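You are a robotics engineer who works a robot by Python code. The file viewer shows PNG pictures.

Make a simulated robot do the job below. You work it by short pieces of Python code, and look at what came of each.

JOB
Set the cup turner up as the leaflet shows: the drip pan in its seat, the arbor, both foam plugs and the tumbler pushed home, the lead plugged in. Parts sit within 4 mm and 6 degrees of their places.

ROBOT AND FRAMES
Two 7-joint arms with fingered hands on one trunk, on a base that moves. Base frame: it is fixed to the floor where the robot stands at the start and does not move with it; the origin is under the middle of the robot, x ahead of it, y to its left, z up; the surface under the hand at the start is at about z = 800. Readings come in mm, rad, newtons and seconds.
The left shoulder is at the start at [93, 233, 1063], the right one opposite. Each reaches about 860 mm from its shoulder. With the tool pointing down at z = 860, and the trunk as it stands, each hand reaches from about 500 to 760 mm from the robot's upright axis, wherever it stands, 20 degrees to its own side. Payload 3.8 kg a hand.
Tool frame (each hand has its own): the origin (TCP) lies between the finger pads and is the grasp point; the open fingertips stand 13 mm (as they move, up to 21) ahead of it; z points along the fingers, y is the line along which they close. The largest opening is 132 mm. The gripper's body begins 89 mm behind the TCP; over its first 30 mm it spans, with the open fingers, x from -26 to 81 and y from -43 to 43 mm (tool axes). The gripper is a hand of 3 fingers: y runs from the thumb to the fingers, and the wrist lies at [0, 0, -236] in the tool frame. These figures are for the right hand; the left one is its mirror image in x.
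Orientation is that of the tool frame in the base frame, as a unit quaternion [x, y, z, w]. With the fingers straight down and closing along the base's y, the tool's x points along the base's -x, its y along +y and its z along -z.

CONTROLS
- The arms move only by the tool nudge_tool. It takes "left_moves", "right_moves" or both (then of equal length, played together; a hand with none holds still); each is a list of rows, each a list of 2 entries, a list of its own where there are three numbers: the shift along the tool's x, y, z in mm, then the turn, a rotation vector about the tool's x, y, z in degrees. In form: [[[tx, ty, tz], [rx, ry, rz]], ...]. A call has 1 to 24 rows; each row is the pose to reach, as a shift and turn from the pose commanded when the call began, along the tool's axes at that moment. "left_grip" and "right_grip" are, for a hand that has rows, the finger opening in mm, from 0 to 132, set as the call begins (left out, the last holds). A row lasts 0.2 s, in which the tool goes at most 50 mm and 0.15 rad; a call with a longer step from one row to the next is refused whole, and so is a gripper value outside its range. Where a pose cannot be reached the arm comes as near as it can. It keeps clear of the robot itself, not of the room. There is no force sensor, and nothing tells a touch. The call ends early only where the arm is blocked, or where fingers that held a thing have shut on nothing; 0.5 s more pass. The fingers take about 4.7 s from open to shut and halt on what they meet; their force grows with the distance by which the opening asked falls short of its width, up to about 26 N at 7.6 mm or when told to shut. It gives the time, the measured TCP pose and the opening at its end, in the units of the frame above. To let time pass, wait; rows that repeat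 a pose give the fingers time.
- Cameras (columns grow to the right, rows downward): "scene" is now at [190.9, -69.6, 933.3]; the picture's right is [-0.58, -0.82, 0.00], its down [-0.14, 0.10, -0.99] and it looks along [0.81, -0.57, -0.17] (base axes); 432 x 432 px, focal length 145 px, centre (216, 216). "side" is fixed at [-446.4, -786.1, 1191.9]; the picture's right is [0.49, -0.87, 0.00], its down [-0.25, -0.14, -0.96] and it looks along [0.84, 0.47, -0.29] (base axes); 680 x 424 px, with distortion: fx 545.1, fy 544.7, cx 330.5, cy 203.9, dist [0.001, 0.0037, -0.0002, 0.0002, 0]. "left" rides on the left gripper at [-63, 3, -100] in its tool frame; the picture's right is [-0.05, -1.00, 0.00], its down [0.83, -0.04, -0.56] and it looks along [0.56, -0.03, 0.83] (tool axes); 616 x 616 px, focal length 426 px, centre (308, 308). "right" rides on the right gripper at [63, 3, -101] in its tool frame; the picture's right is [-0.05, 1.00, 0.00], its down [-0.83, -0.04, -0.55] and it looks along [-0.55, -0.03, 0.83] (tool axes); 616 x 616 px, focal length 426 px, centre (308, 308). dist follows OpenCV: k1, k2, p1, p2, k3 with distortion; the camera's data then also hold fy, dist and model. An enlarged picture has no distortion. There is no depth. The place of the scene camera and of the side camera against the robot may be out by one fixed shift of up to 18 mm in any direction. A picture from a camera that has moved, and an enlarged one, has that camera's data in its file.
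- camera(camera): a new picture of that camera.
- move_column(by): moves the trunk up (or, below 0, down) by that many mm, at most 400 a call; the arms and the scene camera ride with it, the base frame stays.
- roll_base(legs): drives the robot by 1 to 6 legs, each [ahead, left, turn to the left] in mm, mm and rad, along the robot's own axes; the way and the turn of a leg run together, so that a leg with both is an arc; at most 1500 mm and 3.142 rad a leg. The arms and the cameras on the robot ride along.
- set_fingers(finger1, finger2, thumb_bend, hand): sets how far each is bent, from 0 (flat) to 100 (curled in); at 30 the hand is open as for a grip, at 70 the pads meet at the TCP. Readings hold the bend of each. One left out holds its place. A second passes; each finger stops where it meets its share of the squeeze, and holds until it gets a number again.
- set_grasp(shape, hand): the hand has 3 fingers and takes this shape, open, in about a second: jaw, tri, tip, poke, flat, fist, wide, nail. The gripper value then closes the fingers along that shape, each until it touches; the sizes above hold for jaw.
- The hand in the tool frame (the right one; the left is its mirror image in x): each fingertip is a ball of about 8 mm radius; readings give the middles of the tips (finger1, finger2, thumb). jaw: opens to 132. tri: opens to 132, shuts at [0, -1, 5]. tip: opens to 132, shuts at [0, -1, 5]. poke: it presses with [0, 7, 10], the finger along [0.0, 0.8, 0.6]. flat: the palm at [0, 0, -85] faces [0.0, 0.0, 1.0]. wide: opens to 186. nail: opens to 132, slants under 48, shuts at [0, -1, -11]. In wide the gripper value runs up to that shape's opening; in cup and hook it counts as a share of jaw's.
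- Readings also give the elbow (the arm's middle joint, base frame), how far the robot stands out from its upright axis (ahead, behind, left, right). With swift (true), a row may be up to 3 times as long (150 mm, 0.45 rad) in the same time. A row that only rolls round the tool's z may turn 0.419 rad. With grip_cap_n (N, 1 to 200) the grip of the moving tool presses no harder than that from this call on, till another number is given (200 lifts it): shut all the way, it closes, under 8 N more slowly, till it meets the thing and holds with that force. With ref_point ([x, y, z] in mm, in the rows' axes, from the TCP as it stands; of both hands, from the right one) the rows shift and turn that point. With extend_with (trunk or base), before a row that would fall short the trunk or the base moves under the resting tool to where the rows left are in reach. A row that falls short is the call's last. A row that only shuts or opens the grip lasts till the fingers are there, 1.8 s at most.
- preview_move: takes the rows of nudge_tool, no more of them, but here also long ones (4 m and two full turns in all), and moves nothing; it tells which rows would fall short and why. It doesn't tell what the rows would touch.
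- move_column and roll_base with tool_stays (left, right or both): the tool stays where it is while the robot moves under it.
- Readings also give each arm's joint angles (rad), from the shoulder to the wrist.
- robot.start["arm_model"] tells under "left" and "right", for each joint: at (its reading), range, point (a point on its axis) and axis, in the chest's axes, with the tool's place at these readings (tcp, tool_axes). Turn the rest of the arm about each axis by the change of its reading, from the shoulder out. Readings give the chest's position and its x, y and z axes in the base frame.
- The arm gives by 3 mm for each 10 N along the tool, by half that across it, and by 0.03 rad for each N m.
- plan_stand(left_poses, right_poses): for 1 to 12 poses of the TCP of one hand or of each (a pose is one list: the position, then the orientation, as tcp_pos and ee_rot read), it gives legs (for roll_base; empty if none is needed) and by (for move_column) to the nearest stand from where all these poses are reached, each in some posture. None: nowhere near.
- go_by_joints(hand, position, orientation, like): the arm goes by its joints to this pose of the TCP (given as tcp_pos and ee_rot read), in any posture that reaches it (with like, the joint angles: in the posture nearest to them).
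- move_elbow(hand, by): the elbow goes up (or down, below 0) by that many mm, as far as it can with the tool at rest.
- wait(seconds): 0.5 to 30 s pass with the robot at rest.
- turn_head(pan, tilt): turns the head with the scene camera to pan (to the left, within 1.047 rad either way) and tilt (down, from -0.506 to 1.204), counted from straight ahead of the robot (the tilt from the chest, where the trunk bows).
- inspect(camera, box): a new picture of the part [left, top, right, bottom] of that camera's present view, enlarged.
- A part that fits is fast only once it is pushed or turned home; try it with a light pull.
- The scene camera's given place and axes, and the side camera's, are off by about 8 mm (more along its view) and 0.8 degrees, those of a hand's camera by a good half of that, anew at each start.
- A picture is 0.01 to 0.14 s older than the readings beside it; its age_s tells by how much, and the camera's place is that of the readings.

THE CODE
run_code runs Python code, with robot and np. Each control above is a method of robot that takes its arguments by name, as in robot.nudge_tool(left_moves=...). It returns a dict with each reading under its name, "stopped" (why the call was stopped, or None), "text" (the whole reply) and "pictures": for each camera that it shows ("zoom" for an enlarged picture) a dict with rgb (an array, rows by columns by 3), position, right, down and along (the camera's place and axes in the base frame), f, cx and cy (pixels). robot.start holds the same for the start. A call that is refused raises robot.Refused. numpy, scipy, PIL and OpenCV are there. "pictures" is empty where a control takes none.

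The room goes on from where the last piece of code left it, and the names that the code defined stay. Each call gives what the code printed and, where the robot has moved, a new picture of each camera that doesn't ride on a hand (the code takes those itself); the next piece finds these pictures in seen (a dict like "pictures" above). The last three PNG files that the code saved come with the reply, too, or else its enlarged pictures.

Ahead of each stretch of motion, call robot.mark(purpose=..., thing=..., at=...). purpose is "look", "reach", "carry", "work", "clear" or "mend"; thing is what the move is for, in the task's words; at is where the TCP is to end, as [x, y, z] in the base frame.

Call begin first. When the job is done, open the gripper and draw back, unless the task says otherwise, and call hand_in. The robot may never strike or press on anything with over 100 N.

Request:
begin()

```text
The code runs in /workdir/runs/start0.
clock: 0.0
left_tcp_pos: [434.7, -57.4, 987.5]
left_ee_rot: [0.0, 1.0, 0.0, 0.0]
left_gripper_width: 132.1
left_shape: jaw
left_bend: [30.0, 30.0, 30.0]
left_fingertips: [[-11.8, 74.4, 5.1], [11.3, 74.2, 5.0], [-0.5, -75.0, 4.2]]
left_joint angles: [2.176, 0.52, -0.976, 1.583, -1.419, 1.922, 0.019]
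left_elbow: [413.8, 220.2, 1116.0]
right_tcp_pos: [300.3, -320.7, 1099.1]
right_ee_rot: [0.0, 1.0, 0.0, 0.0]
right_gripper_width: 131.8
right_shape: jaw
right_bend: [30.0, 30.0, 30.0]
right_fingertips: [[12.7, 73.5, 5.2], [-12.3, 73.9, 5.1], [0.1, -74.5, 3.3]]
right_joint angles: [1.007, 2.145, 0.243, 2.051, -0.719, 1.902, 2.417]
right_elbow: [103.8, -514.1, 1217.7]
trunk travel left (down, up): [-355.0, 127.0]
robot x, y, heading: [0.9, -0.2, 0.005]
stands out: [523.0, 280.0, 305.0, 591.0]
chest position: [45.5, -0.3, 1054.7]
chest axes: [[0.8773, 0.0, -0.48], [0.0, 1.0, 0.0], [0.48, 0.0, 0.8773]]
head pan, tilt: [-0.613, 0.171]
at 0 s; pictures: scene, side
```

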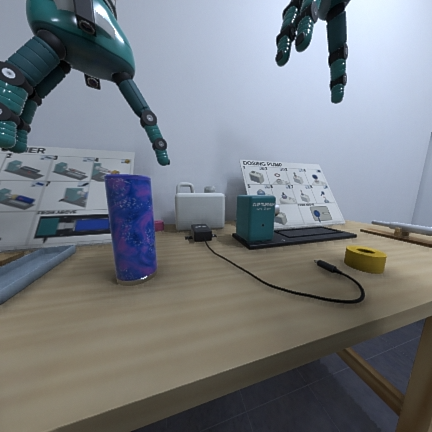

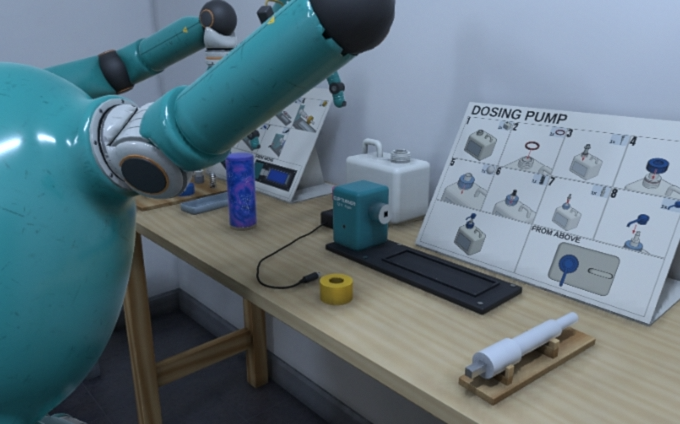

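```python
from PIL import Image
import cv2, json
print(robot.start.keys())
for k,v in robot.start['pictures'].items():
    print(k,{a:(b if a!='rgb' else b.shape) for a,b in v.items()})
print(json.dumps(robot.start['arm_model'],default=lambda o:np.array(o).tolist()))
def save(p,name):
    Image.fromarray(p['rgb']).save(name)
r=robot.inspect(camera='scene',box=[0,135,140,275]); save(r['pictures']['zoom'],'a.png')
print({a:(b if a!='rgb' else b.shape) for a,b in r['pictures']['zoom'].items()})
r=robot.camera(camera='left'); L0=r['pictures']['left']; save(L0,'b.png')
r=robot.camera(camera='right'); R0=r['pictures']['right']; save(R0,'c.png')
print(r['text'])
```

```text
dict_keys(['stopped', 'text', 'clock', 'left_tcp_pos', 'left_ee_rot', 'left_gripper_width', 'left_shape', 'left_bend', 'left_fingertips', 'left_joint angles', 'left_elbow', 'right_tcp_pos', 'right_ee_rot', 'right_gripper_width', 'right_shape', 'right_bend', 'right_fingertips', 'right_joint angles', 'right_elbow', 'trunk travel left (down, up)', 'robot x, y, heading', 'stands out', 'chest position', 'chest axes', 'head pan, tilt', 'pictures', 'arm_model'])
scene {'position': array([190.9, -69.6, 933.3]), 'right': array([-0.5753, -0.8179,  0.    ]), 'down': array([-0.1394,  0.0981, -0.9854]), 'along': array([ 0.8059, -0.5669, -0.1704]), 'f': 144.8, 'cx': 216.0, 'cy': 216.0, 'age_s': 0.045, 'rgb': (432, 432, 3)}
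right {'position': array([ 238. , -317.9, 1198.3]), 'right': array([5.220e-02, 9.987e-01, 4.000e-04]), 'down': array([ 0.8301, -0.0435,  0.5559]), 'along': array([ 0.5551, -0.0287, -0.8313]), 'f': 425.8, 'cx': 308.0, 'cy': 308.0, 'age_s': 0.052, 'rgb': (616, 616, 3)}
left {'position': array([ 499. ,  -54. , 1086.6]), 'right': array([ 0.0505, -0.9987,  0.0012]), 'down': array([-0.8304, -0.0412,  0.5557]), 'along': array([-0.5549, -0.0291, -0.8314]), 'f': 425.8, 'cx': 308.0, 'cy': 308.0, 'age_s': 0.026, 'rgb': (616, 616, 3)}
side {'position': array([-446.4, -786.1, 1191.9]), 'right': array([ 0.4862, -0.8738,  0.    ]), 'down': array([-0.2507, -0.1395, -0.958 ]), 'along': array([ 0.8371,  0.4658, -0.2869]), 'f': 545.1, 'cx': 330.5, 'cy': 203.9, 'fy': 544.7, 'dist': array([ 0.001 ,  0.0037, -0.0002,  0.0002,  0.    ]), 'model': 'radial', 'age_s': 0.027, 'rgb': (424, 680, 3)}
{"left": {"at": [2.17625, 0.52098, -0.97599, 1.58371, -1.4186, 1.92091, 0.01937], "range": [[-1.15192, 2.96706], [-0.40143, 2.56563], [-2.56563, 2.56563], [0.03491, 2.51327], [-2.86234, 2.86234], [-2.00713, 2.00713], [-3.00197, 3.00197]], "point": [[20.0, 173.9, 0.0], [36.8, 233.4, 30.6], [114.4, 237.8, 88.2], [290.4, 220.3, 231.4], [296.9, 131.8, 276.9], [260.5, -58.3, 336.1], [286.9, -58.3, 287.8]], "axis": [[0.0, -0.9553, -0.2955], [-0.5692, -0.243, 0.7855], [-0.8022, -0.0453, -0.5953], [0.5724, -0.3417, -0.7454], [0.18, 0.9392, -0.2923], [0.8775, -0.019, 0.4793], [-0.4793, -0.0002, 0.8776]], "slides": [false, false, false, false, false, false, false], "tcp": [373.8, -58.2, 128.7], "tool_axes": [[-0.8776, -0.0005, -0.4793], [-0.0005, 1.0, 0.0], [0.4793, 0.0002, -0.8776]]}, "right": {"at": [1.00671, 2.14431, 0.24173, 2.05129, -0.71908, 1.90241, 2.41763], "range": [[-1.15192, 2.96706], [-0.40143, 2.56563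], [-2.56563, 2.56563], [0.03491, 2.51327], [-2.86234, 2.86234], [-2.00713, 2.00713], [-3.00197, 3.00197]], "point": [[20.0, -173.9, 0.0], [37.2, -240.1, 9.1], [15.2, -324.9, 49.9], [-26.8, -512.8, 171.4], [9.1, -463.8, 250.5], [88.6, -320.6, 369.3], [115.1, -320.6, 321.1]], "axis": [[0.0, -0.9553, 0.2955], [-0.5346, -0.2497, -0.8074], [-0.2283, -0.8771, 0.4225], [-0.918, 0.3385, 0.2066], [0.393, 0.7075, 0.5873], [-0.656, 0.6633, -0.3601], [0.4813, 0.0002, -0.8766]], "slides": [false, false, false, false, false, false, false], "tcp": [202.4, -320.6, 162.2], "tool_axes": [[-0.8766, 0.0013, -0.4813], [0.001, 1.0, 0.0007], [0.4813, 0.0002, -0.8766]]}}
{'position': array([190.9, -69.6, 933.3]), 'right': array([-0.5753, -0.8179,  0.    ]), 'down': array([-0.1394,  0.0981, -0.9854]), 'along': array([ 0.8059, -0.5669, -0.1704]), 'f': 446.7, 'cx': 666.5, 'cy': 249.9, 'age_s': 0.045, 'rgb': (432, 432, 3)}
taken
at 0 s; pictures: a.png, b.png, c.png
```

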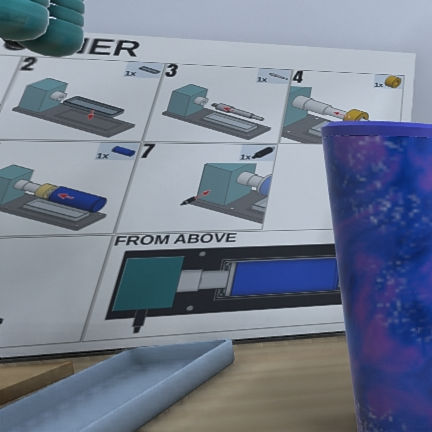

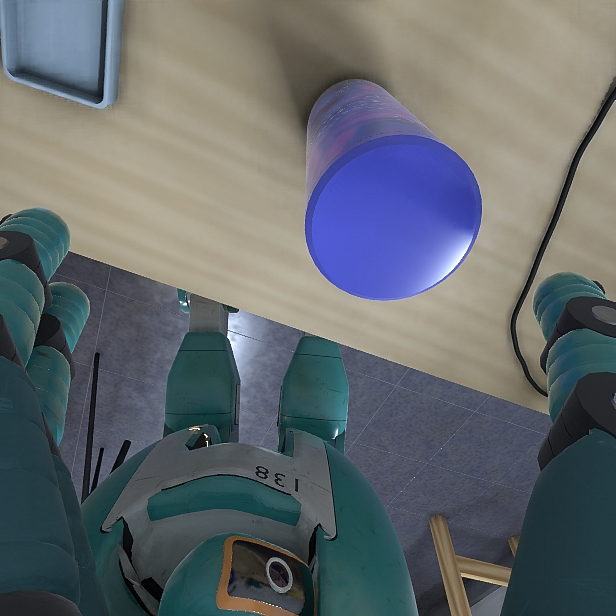

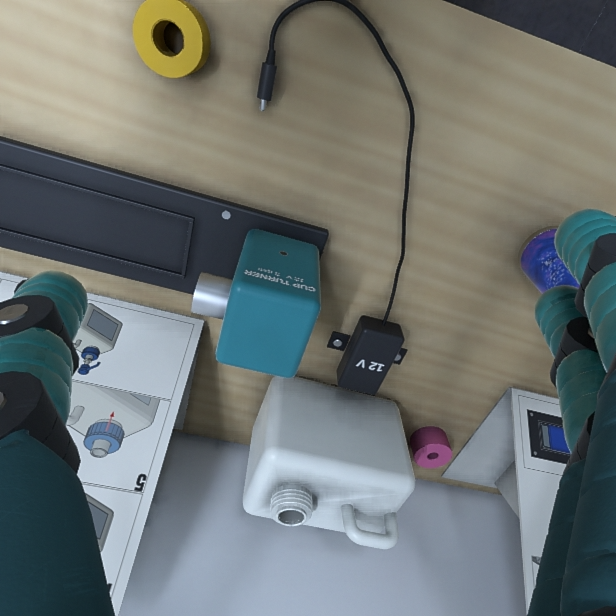

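```python
S0=robot.camera(camera='scene')['pictures']['scene']
D0=robot.camera(camera='side')['pictures']['side']
def zoom(cam,box,name=None):
    p=robot.inspect(camera=cam,box=[int(b) for b in box])['pictures']['zoom']
    if name: save(p,name)
    return p
zs={}
zs['s_motor']=zoom('scene',[220,180,292,252],'a.png')
zs['s_yellow']=zoom('scene',[310,220,390,300],'b.png')
zs['s_arbor']=zoom('scene',[360,195,432,267],'c.png')
```

```text
at 0 s; pictures: a.png, b.png, c.png
```

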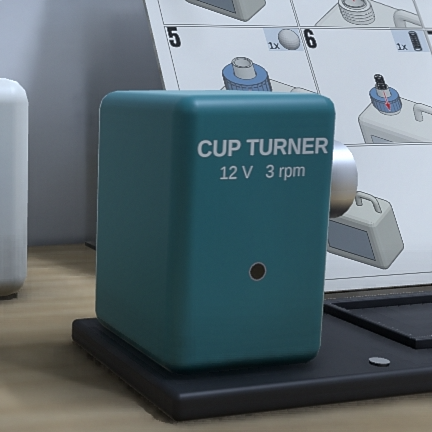

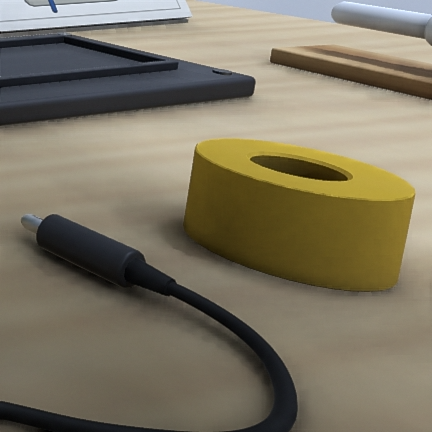

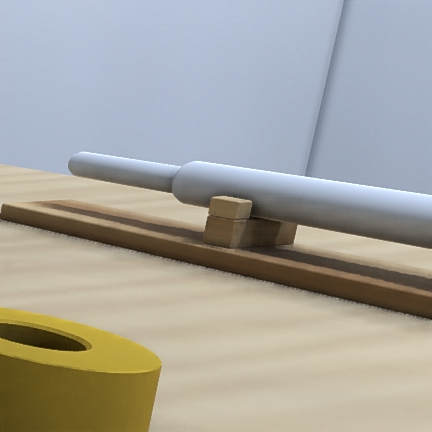

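```python
zs['d_arbor']=zoom('side',[440,295,620,410],'a.png')
zs['d_motor']=zoom('side',[290,165,530,320],'b.png')
zs['d_left']=zoom('side',[130,90,350,235],'c.png')
```

```text
at 0 s; pictures: a.png, b.png, c.png
```

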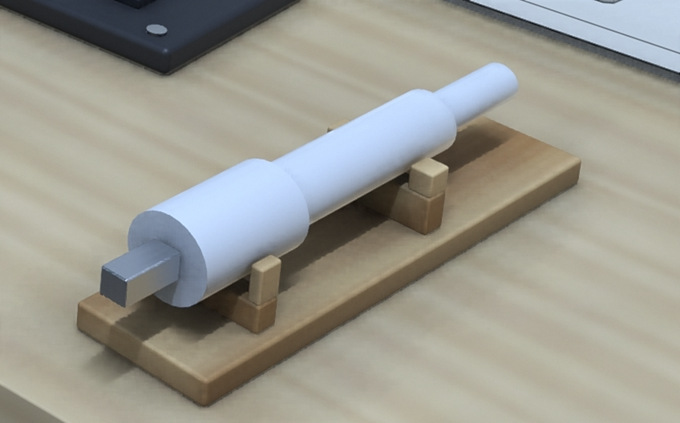

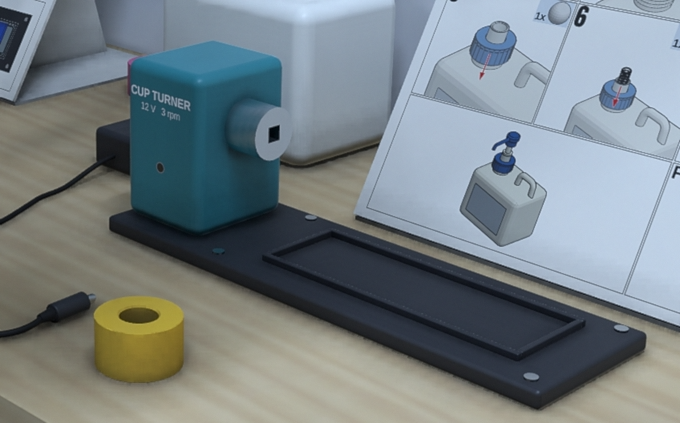

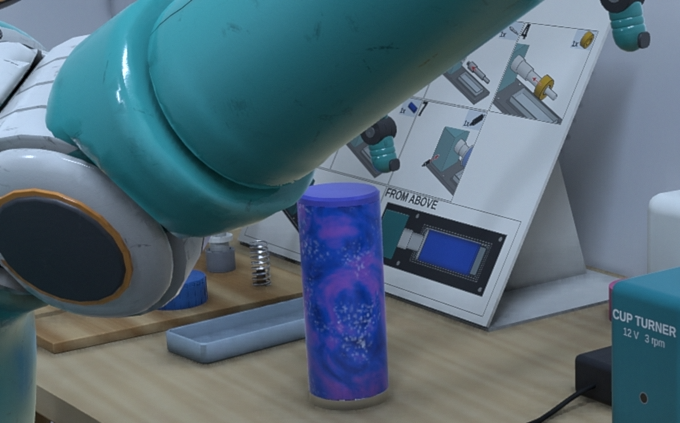

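```python
zs['r_motor']=zoom('right',[170,200,370,400])
zs['r_plug']=zoom('right',[120,0,300,180])
zs['r_pink']=zoom('right',[380,395,483,498])
zs['r_seat']=zoom('right',[0,110,240,350])
zs['s_tumbler']=zoom('scene',[80,165,205,290])
zs['s_seat']=zoom('scene',[265,190,365,290])
zs['s_pink']=zoom('scene',[145,190,217,262])
zs['d_chuck']=zoom('side',[320,175,433,246])
zs['d_yellow']=zoom('side',[270,250,383,321])
robot.mark(purpose='look',thing='leaflet',at=[434.7,-57.4,987.5])
r=robot.turn_head(pan=0.25,tilt=0.1)
S1=robot.camera(camera='scene')['pictures']['scene']
zs['s1_leaf']=zoom('scene',[150,120,290,260],'a.png')
```

```text
at 2 s; pictures: scene, side, a.png
```

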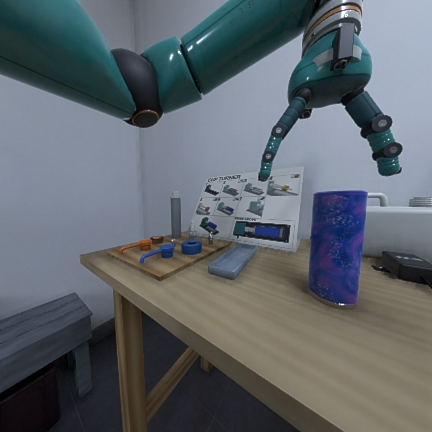

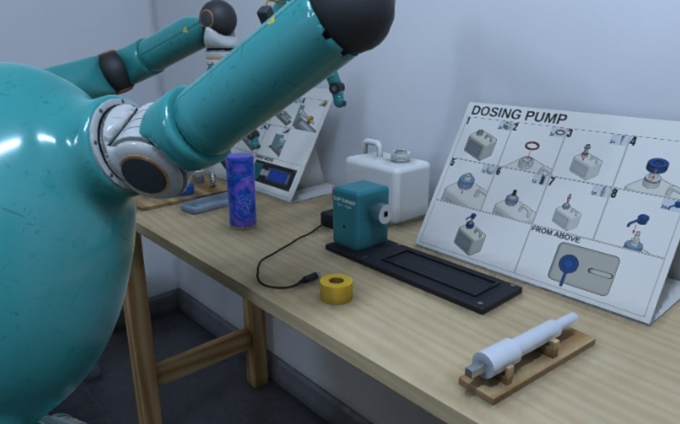

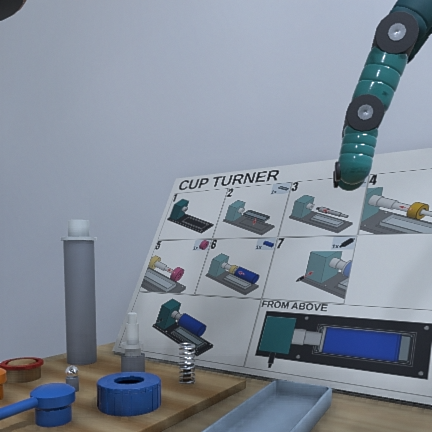

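```python
def mosaic(cam,box,n,name=None,m=None):
    # tile n x m zooms to one big picture with consistent camera data
    m=m or n
    l,t,r_,b=box; w=(r_-l)//n; h=(b-t)//m
    rows=[];first=None
    for j in range(m):
        row=[]
        for i in range(n):
            p=zoom(cam,[l+i*w,t+j*h,l+(i+1)*w,t+(j+1)*h])
            if first is None: first=dict(p)
            row.append(p['rgb'])
        rows.append(np.hstack(row))
    first['rgb']=np.vstack(rows)
    if name: save(first,name)
    return first
zs['s1_leafbig']=mosaic('scene',[176,150,320,294],2,'a.png')
im=Image.open('a.png').crop((60,80,800,620)).resize((1480,1080),Image.LANCZOS); im.save('b.png')
print({a:(b if a!='rgb' else b.shape) for a,b in zs['s1_leafbig'].items()})
```

```text
{'position': array([208.6,  29.6, 941.8]), 'right': array([ 0.2456, -0.9694,  0.    ]), 'down': array([-0.0974, -0.0247, -0.9949]), 'along': array([ 0.9645,  0.2444, -0.1005]), 'f': 868.6, 'cx': 240.0, 'cy': 396.0, 'age_s': 0.029, 'rgb': (864, 864, 3)}
at 2 s; pictures: a.png, b.png
```

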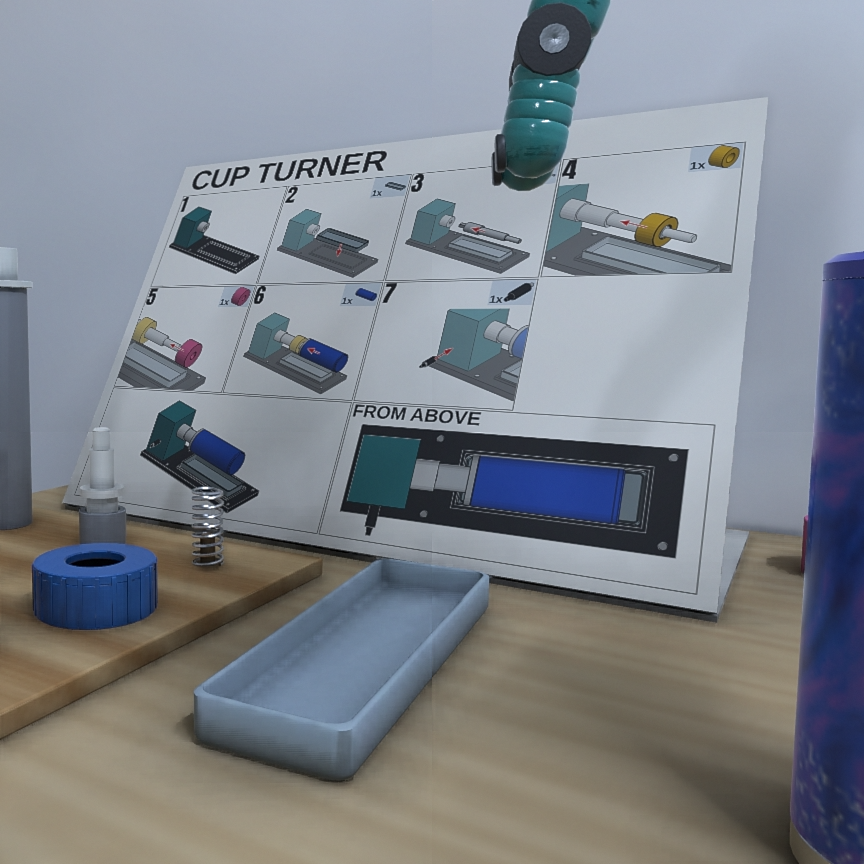

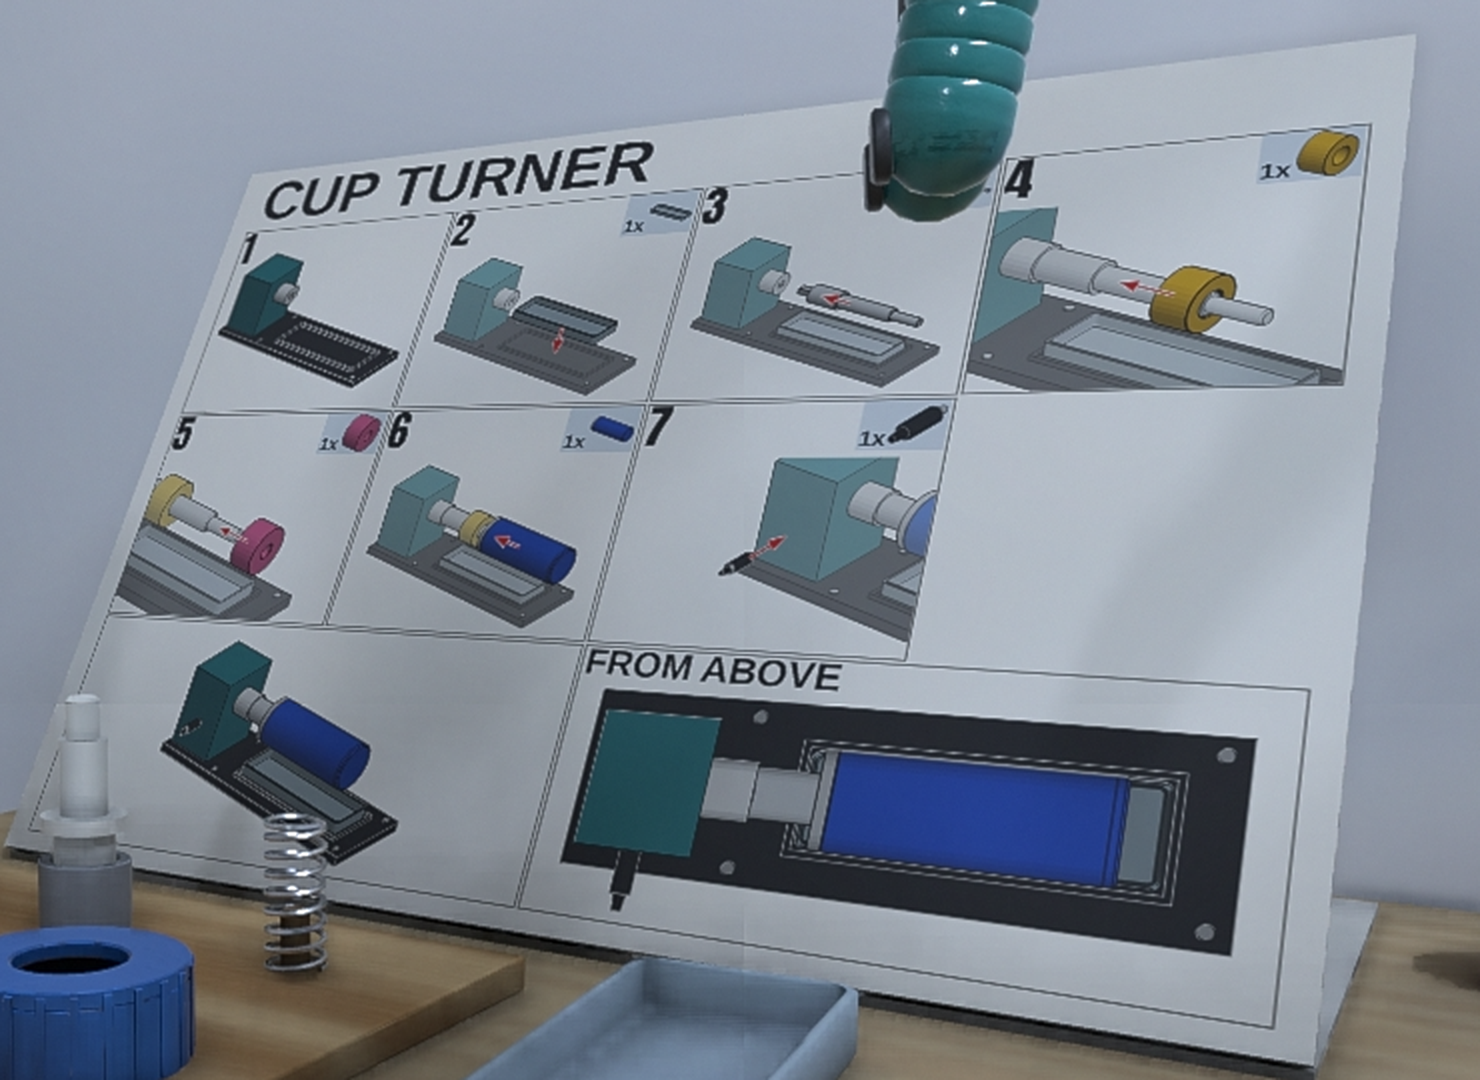

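```python
from scipy.spatial.transform import Rotation as Rot, Slerp
from scipy.optimize import least_squares
np.set_printoptions(precision=2,suppress=True,linewidth=160)
def ray(p,u,v):
    d=np.array(p['along'])+np.array(p['right'])*(u-p['cx'])/p['f']+np.array(p['down'])*(v-p['cy'])/p.get('fy',p['f'])
    return np.array(p['position'],float),d/np.linalg.norm(d)
def onz(p,u,v,z):
    o,d=ray(p,u,v); return o+d*(z-o[2])/d[2]
def onplane(p,u,v,P,n):
    o,d=ray(p,u,v); return o+d*((np.array(P)-o)@n)/(d@n)
def proj(p,X):
    X=np.array(X,float)-p['position']; z=X@p['along']
    return np.stack([p['cx']+p['f']*(X@p['right'])/z,p['cy']+p.get('fy',p['f'])*(X@p['down'])/z],-1)
def tri(obs):
    A=np.zeros((3,3));b=np.zeros(3);rs=[ray(*o) for o in obs]
    for o,d in rs:
        M=np.eye(3)-np.outer(d,d);A+=M;b+=M@o
    X=np.linalg.solve(A,b)
    return X,np.array([np.linalg.norm(np.cross(X-o,d)) for o,d in rs])
Rbig=mosaic('right',[0,0,616,616],3,'Rbig.png')
Lbig=mosaic('left',[0,0,616,616],2,'Lbig.png')
Dbig=mosaic('side',[130,90,680,424],2,'Dbig.png')
for p in (Rbig,Lbig,Dbig): print({a:(b if a!='rgb' else b.shape) for a,b in p.items()})
```

```text
{'position': array([ 238. , -317.9, 1198.3]), 'right': array([0.05, 1.  , 0.  ]), 'down': array([ 0.83, -0.04,  0.56]), 'along': array([ 0.56, -0.03, -0.83]), 'f': 1279.4, 'cx': 925.5, 'cy': 925.5, 'age_s': 0.036, 'rgb': (1848, 1848, 3)}
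{'position': array([ 499. ,  -54. , 1086.6]), 'right': array([ 0.05, -1.  ,  0.  ]), 'down': array([-0.83, -0.04,  0.56]), 'along': array([-0.55, -0.03, -0.83]), 'f': 851.5, 'cx': 616.0, 'cy': 616.0, 'age_s': 0.043, 'rgb': (1232, 1232, 3)}
{'position': array([-446.4, -786.1, 1191.9]), 'right': array([ 0.49, -0.87,  0.  ]), 'down': array([-0.25, -0.14, -0.96]), 'along': array([ 0.84,  0.47, -0.29]), 'f': 1347.9, 'cx': 495.6, 'cy': 286.7, 'age_s': 0.045, 'rgb': (846, 1360, 3)}
at 2 s; pictures: Rbig.png, Lbig.png, Dbig.png
```

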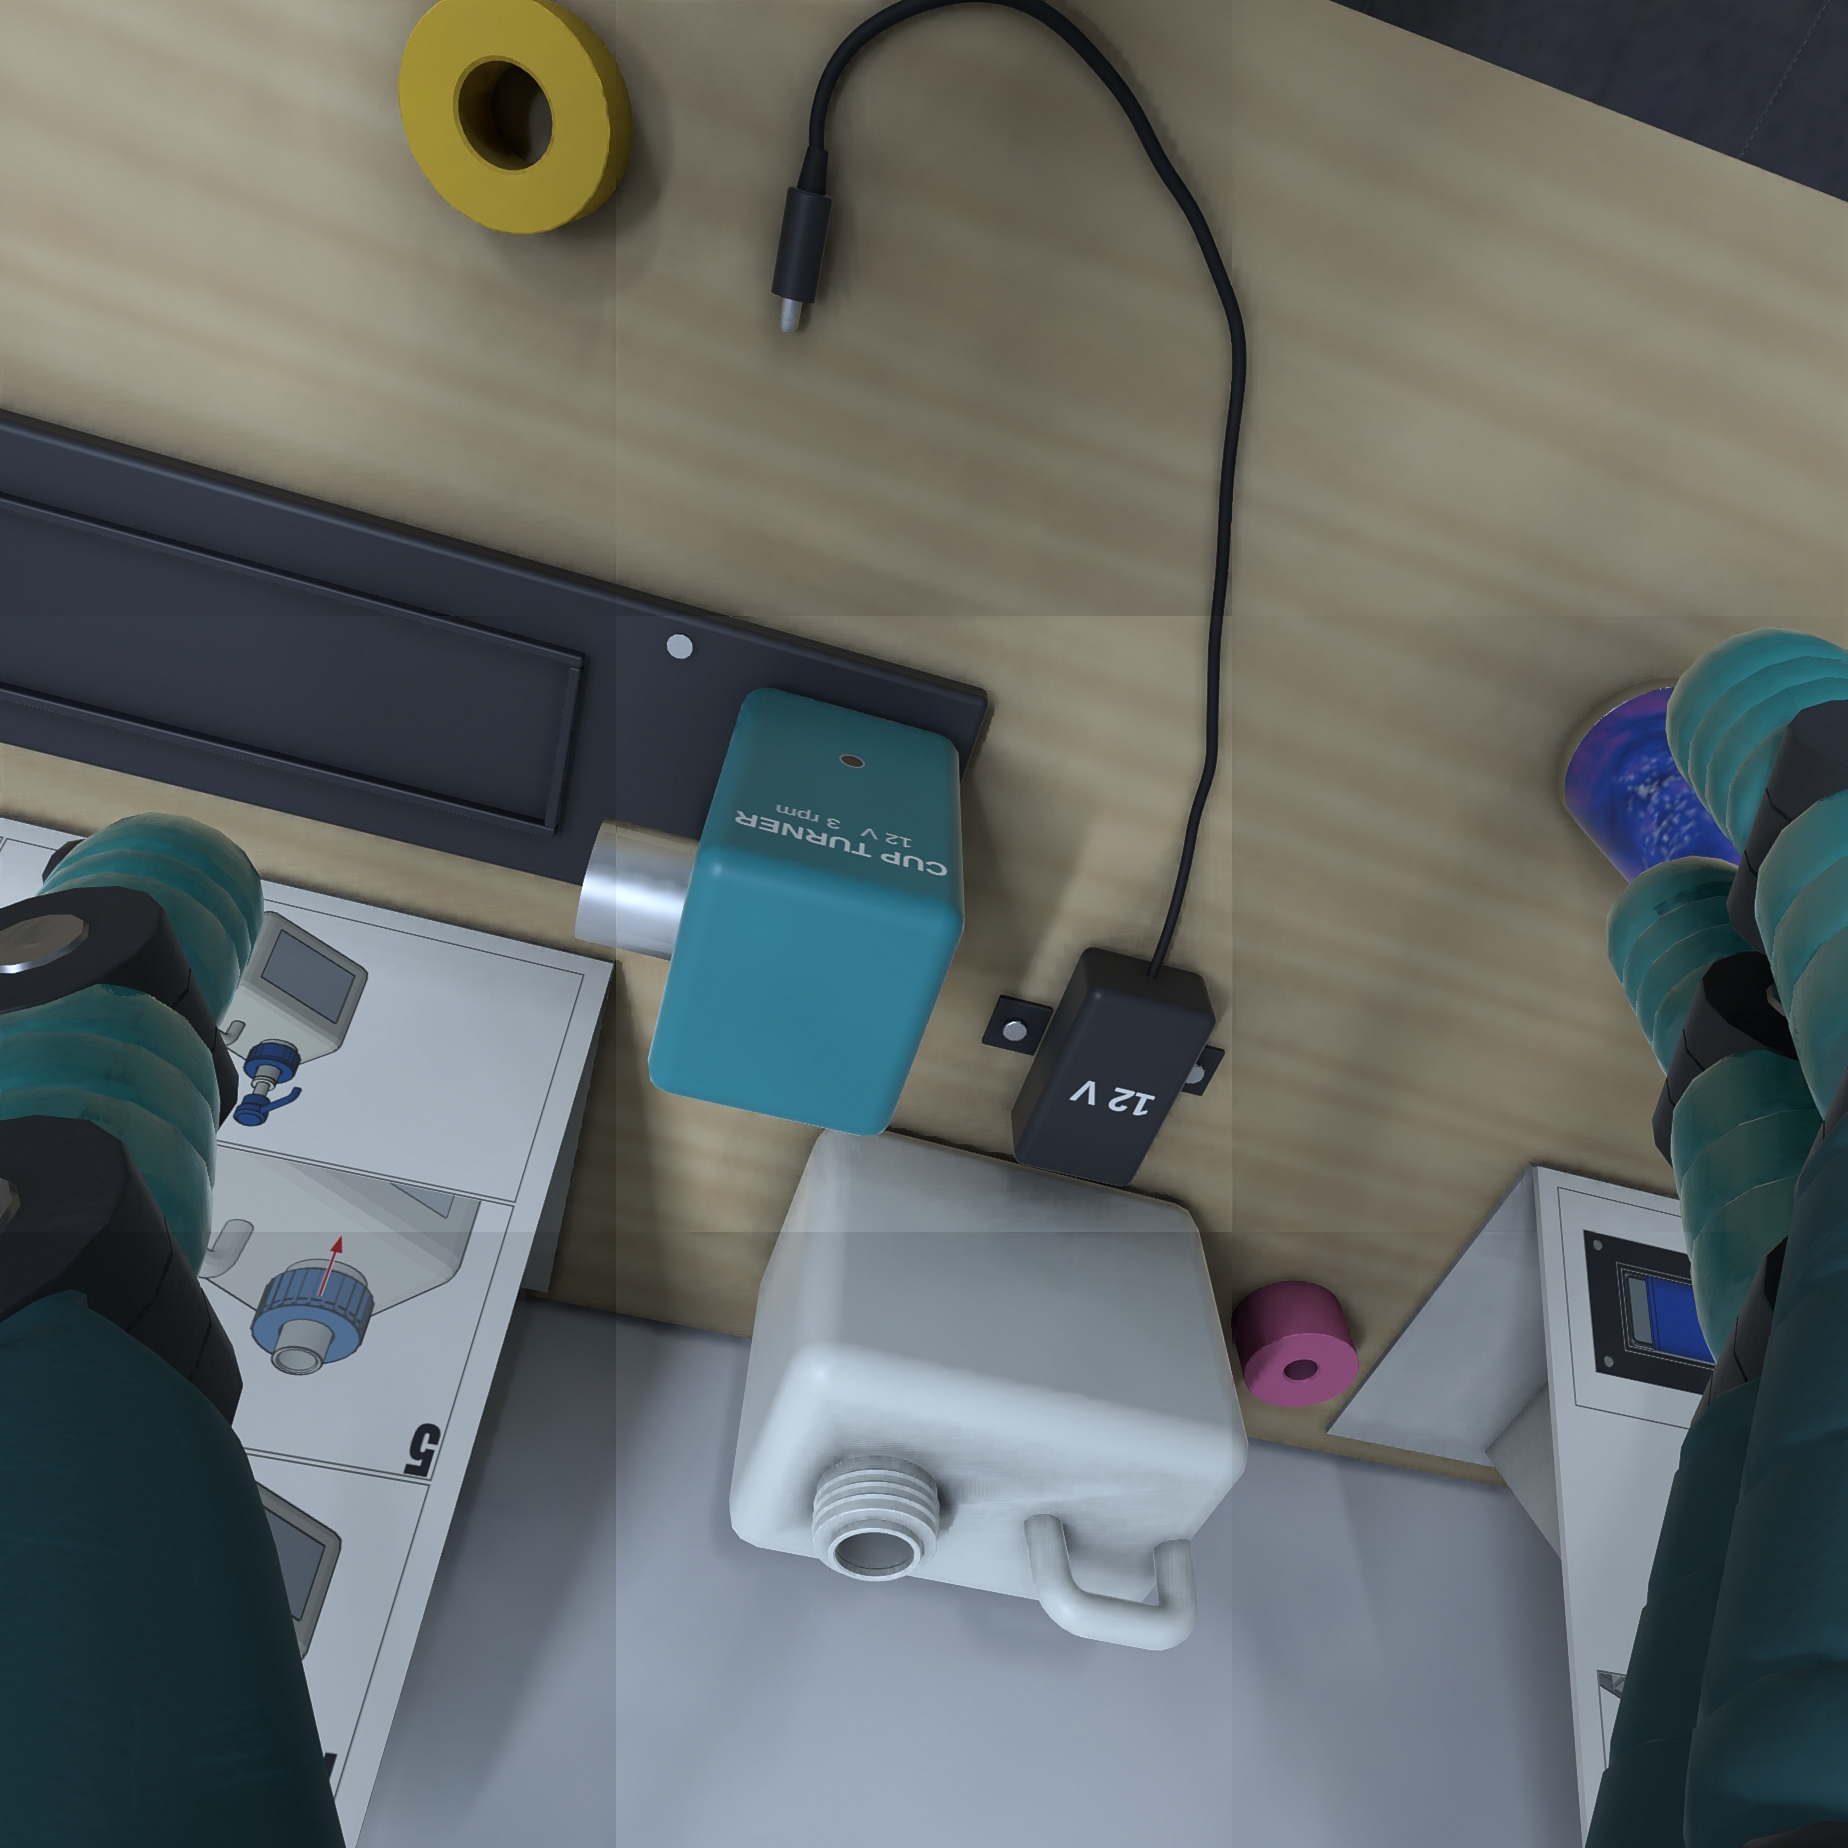

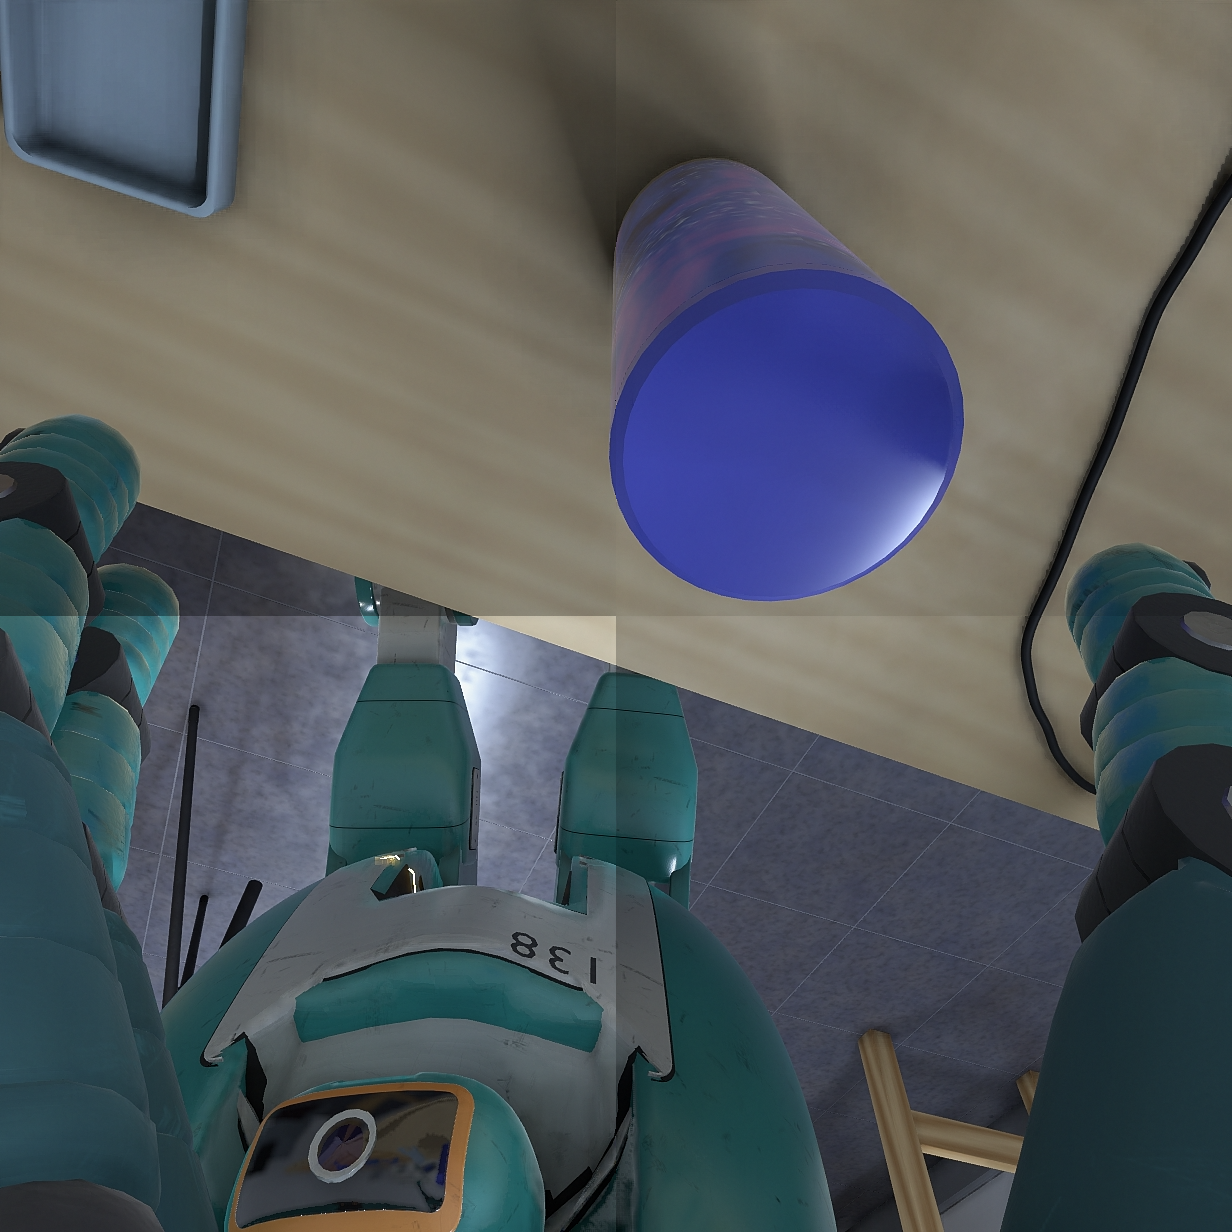

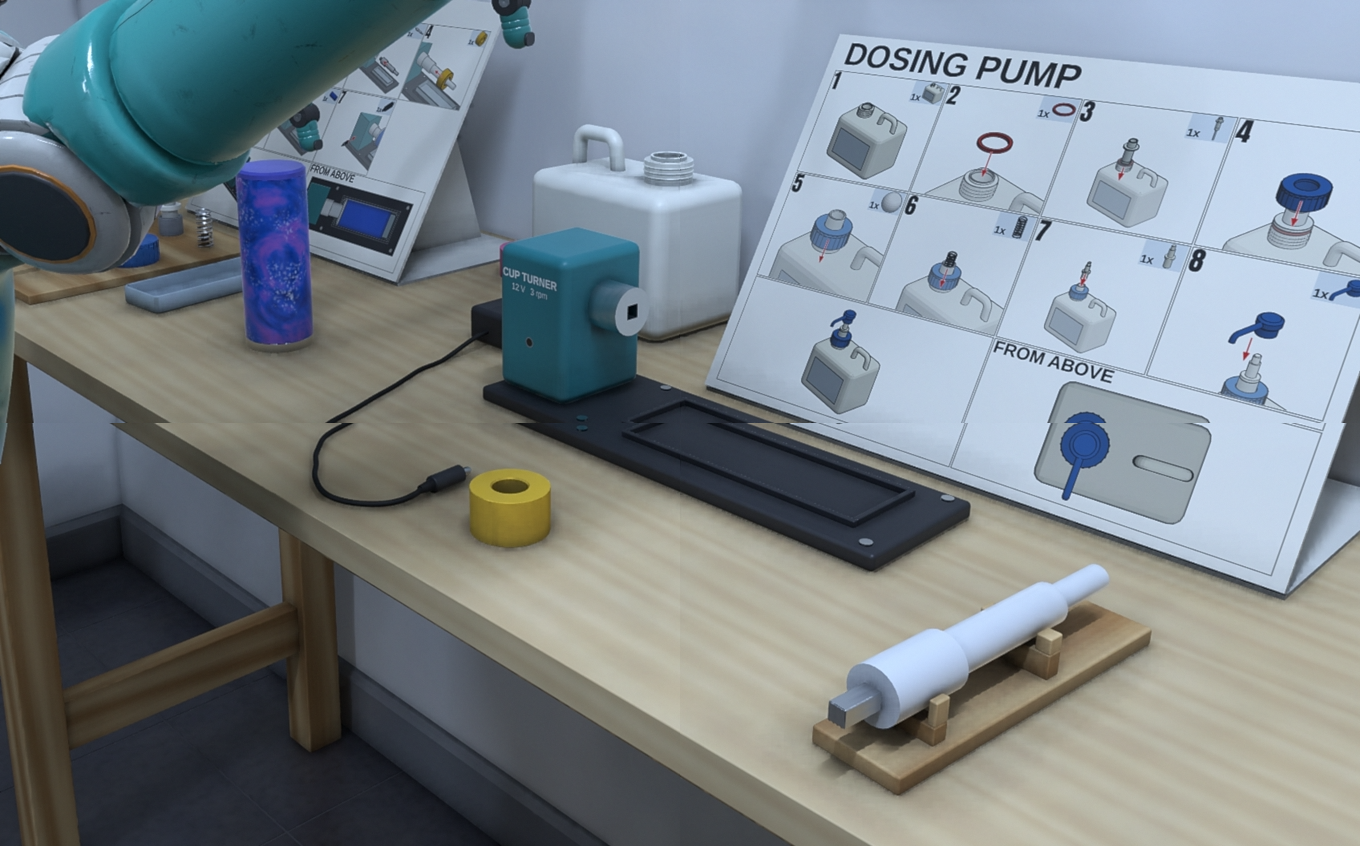

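```python
np.set_printoptions(precision=3,suppress=True,linewidth=160)
Dbig=mosaic('side',[130,106,640,424],3,'Dbig.png')
print({a:(b if a!='rgb' else b.shape) for a,b in Dbig.items()})
print('jack',tri([(Rbig,852,761),(zs['s_motor'],257.5,271),(zs['d_motor'],160.5,168)]))
print('screw',tri([(Rbig,680,646),(zs['s_motor'],379,361),(zs['d_motor'],218,251)]))
print('yellow top',tri([(Rbig,504,114),(zs['s_yellow'],301,167),(zs['d_motor'],139,315)]))
print('plug tip',tri([(Rbig,789,331),(zs['s_yellow'],23,220),(zs['d_motor'],95,297)]))
print('tumbler top',tri([(Lbig,790,440),(zs['d_left'],339,190),(S1,340,192),(S0,129,175)]))
print('pan corner',tri([(Lbig,210,212),(zs['s1_leafbig'],347,727),(zs['d_left'],203,345)]))
print('pink',onz(Rbig,1301,1370,830))
print('table edge',onz(Rbig,1332,0,800),onz(Rbig,1848,200,800),onz(Lbig,140,503,800),onz(Lbig,1095,828,800))
print('table back',onz(Rbig,550,1298,800),onz(Rbig,1490,1483,800))
print('arbor',onz(zs['d_arbor'],113,287,840),onz(zs['d_arbor'],505,78,840))
save(zs['d_chuck'],'b.png');save(zs['s_tumbler'],'c.png')
```

```text
{'position': array([-446.4, -786.1, 1191.9]), 'right': array([ 0.486, -0.874,  0.   ]), 'down': array([-0.251, -0.14 , -0.958]), 'along': array([ 0.837,  0.466, -0.287]), 'f': 2175.3, 'cx': 800.7, 'cy': 391.0, 'age_s': 0.045, 'rgb': (1269, 2040, 3)}
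jack (array([ 400.336, -346.71 ,  859.501]), array([4.475, 6.029, 3.702]))
screw (array([ 378.69 , -400.429,  817.862]), array([4.435, 5.626, 2.986]))
yellow top (array([ 238.26 , -417.52 ,  833.148]), array([3.872, 3.607, 2.313]))
plug tip (array([ 292.437, -357.121,  810.234]), array([4.207, 3.999, 2.38 ]))
tumbler top (array([442.612, -84.611, 957.423]), array([ 5.103, 10.442,  2.968,  6.895]))
pan corner (array([448.779,  62.507, 821.733]), array([6.244, 3.915, 8.988]))
pink [ 733.737 -173.995  830.   ]
table edge [ 228.7   -214.529  800.   ] [280.4   -69.077 800.   ] [349.392 115.15  800.   ] [ 195.435 -302.855  800.   ]
table back [ 702.864 -516.87   800.   ] [873.674 -52.096 800.   ]
arbor [  84.941 -664.572  840.   ] [ 282.406 -753.012  840.   ]
at 2 s; pictures: b.png, c.png
```

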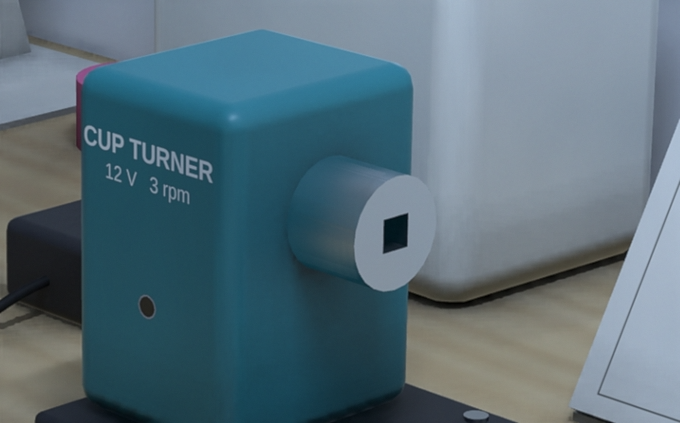

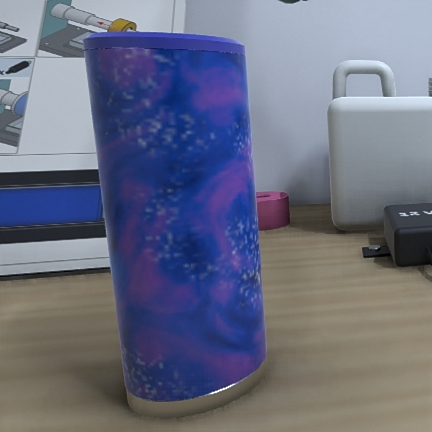

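```python
zs['s1_right']=mosaic('scene',[288,176,432,320],2,'a.png')
save(Dbig,'b.png'); save(zs['s_seat'],'c.png')
```

```text
at 2 s; pictures: a.png, c.png
```

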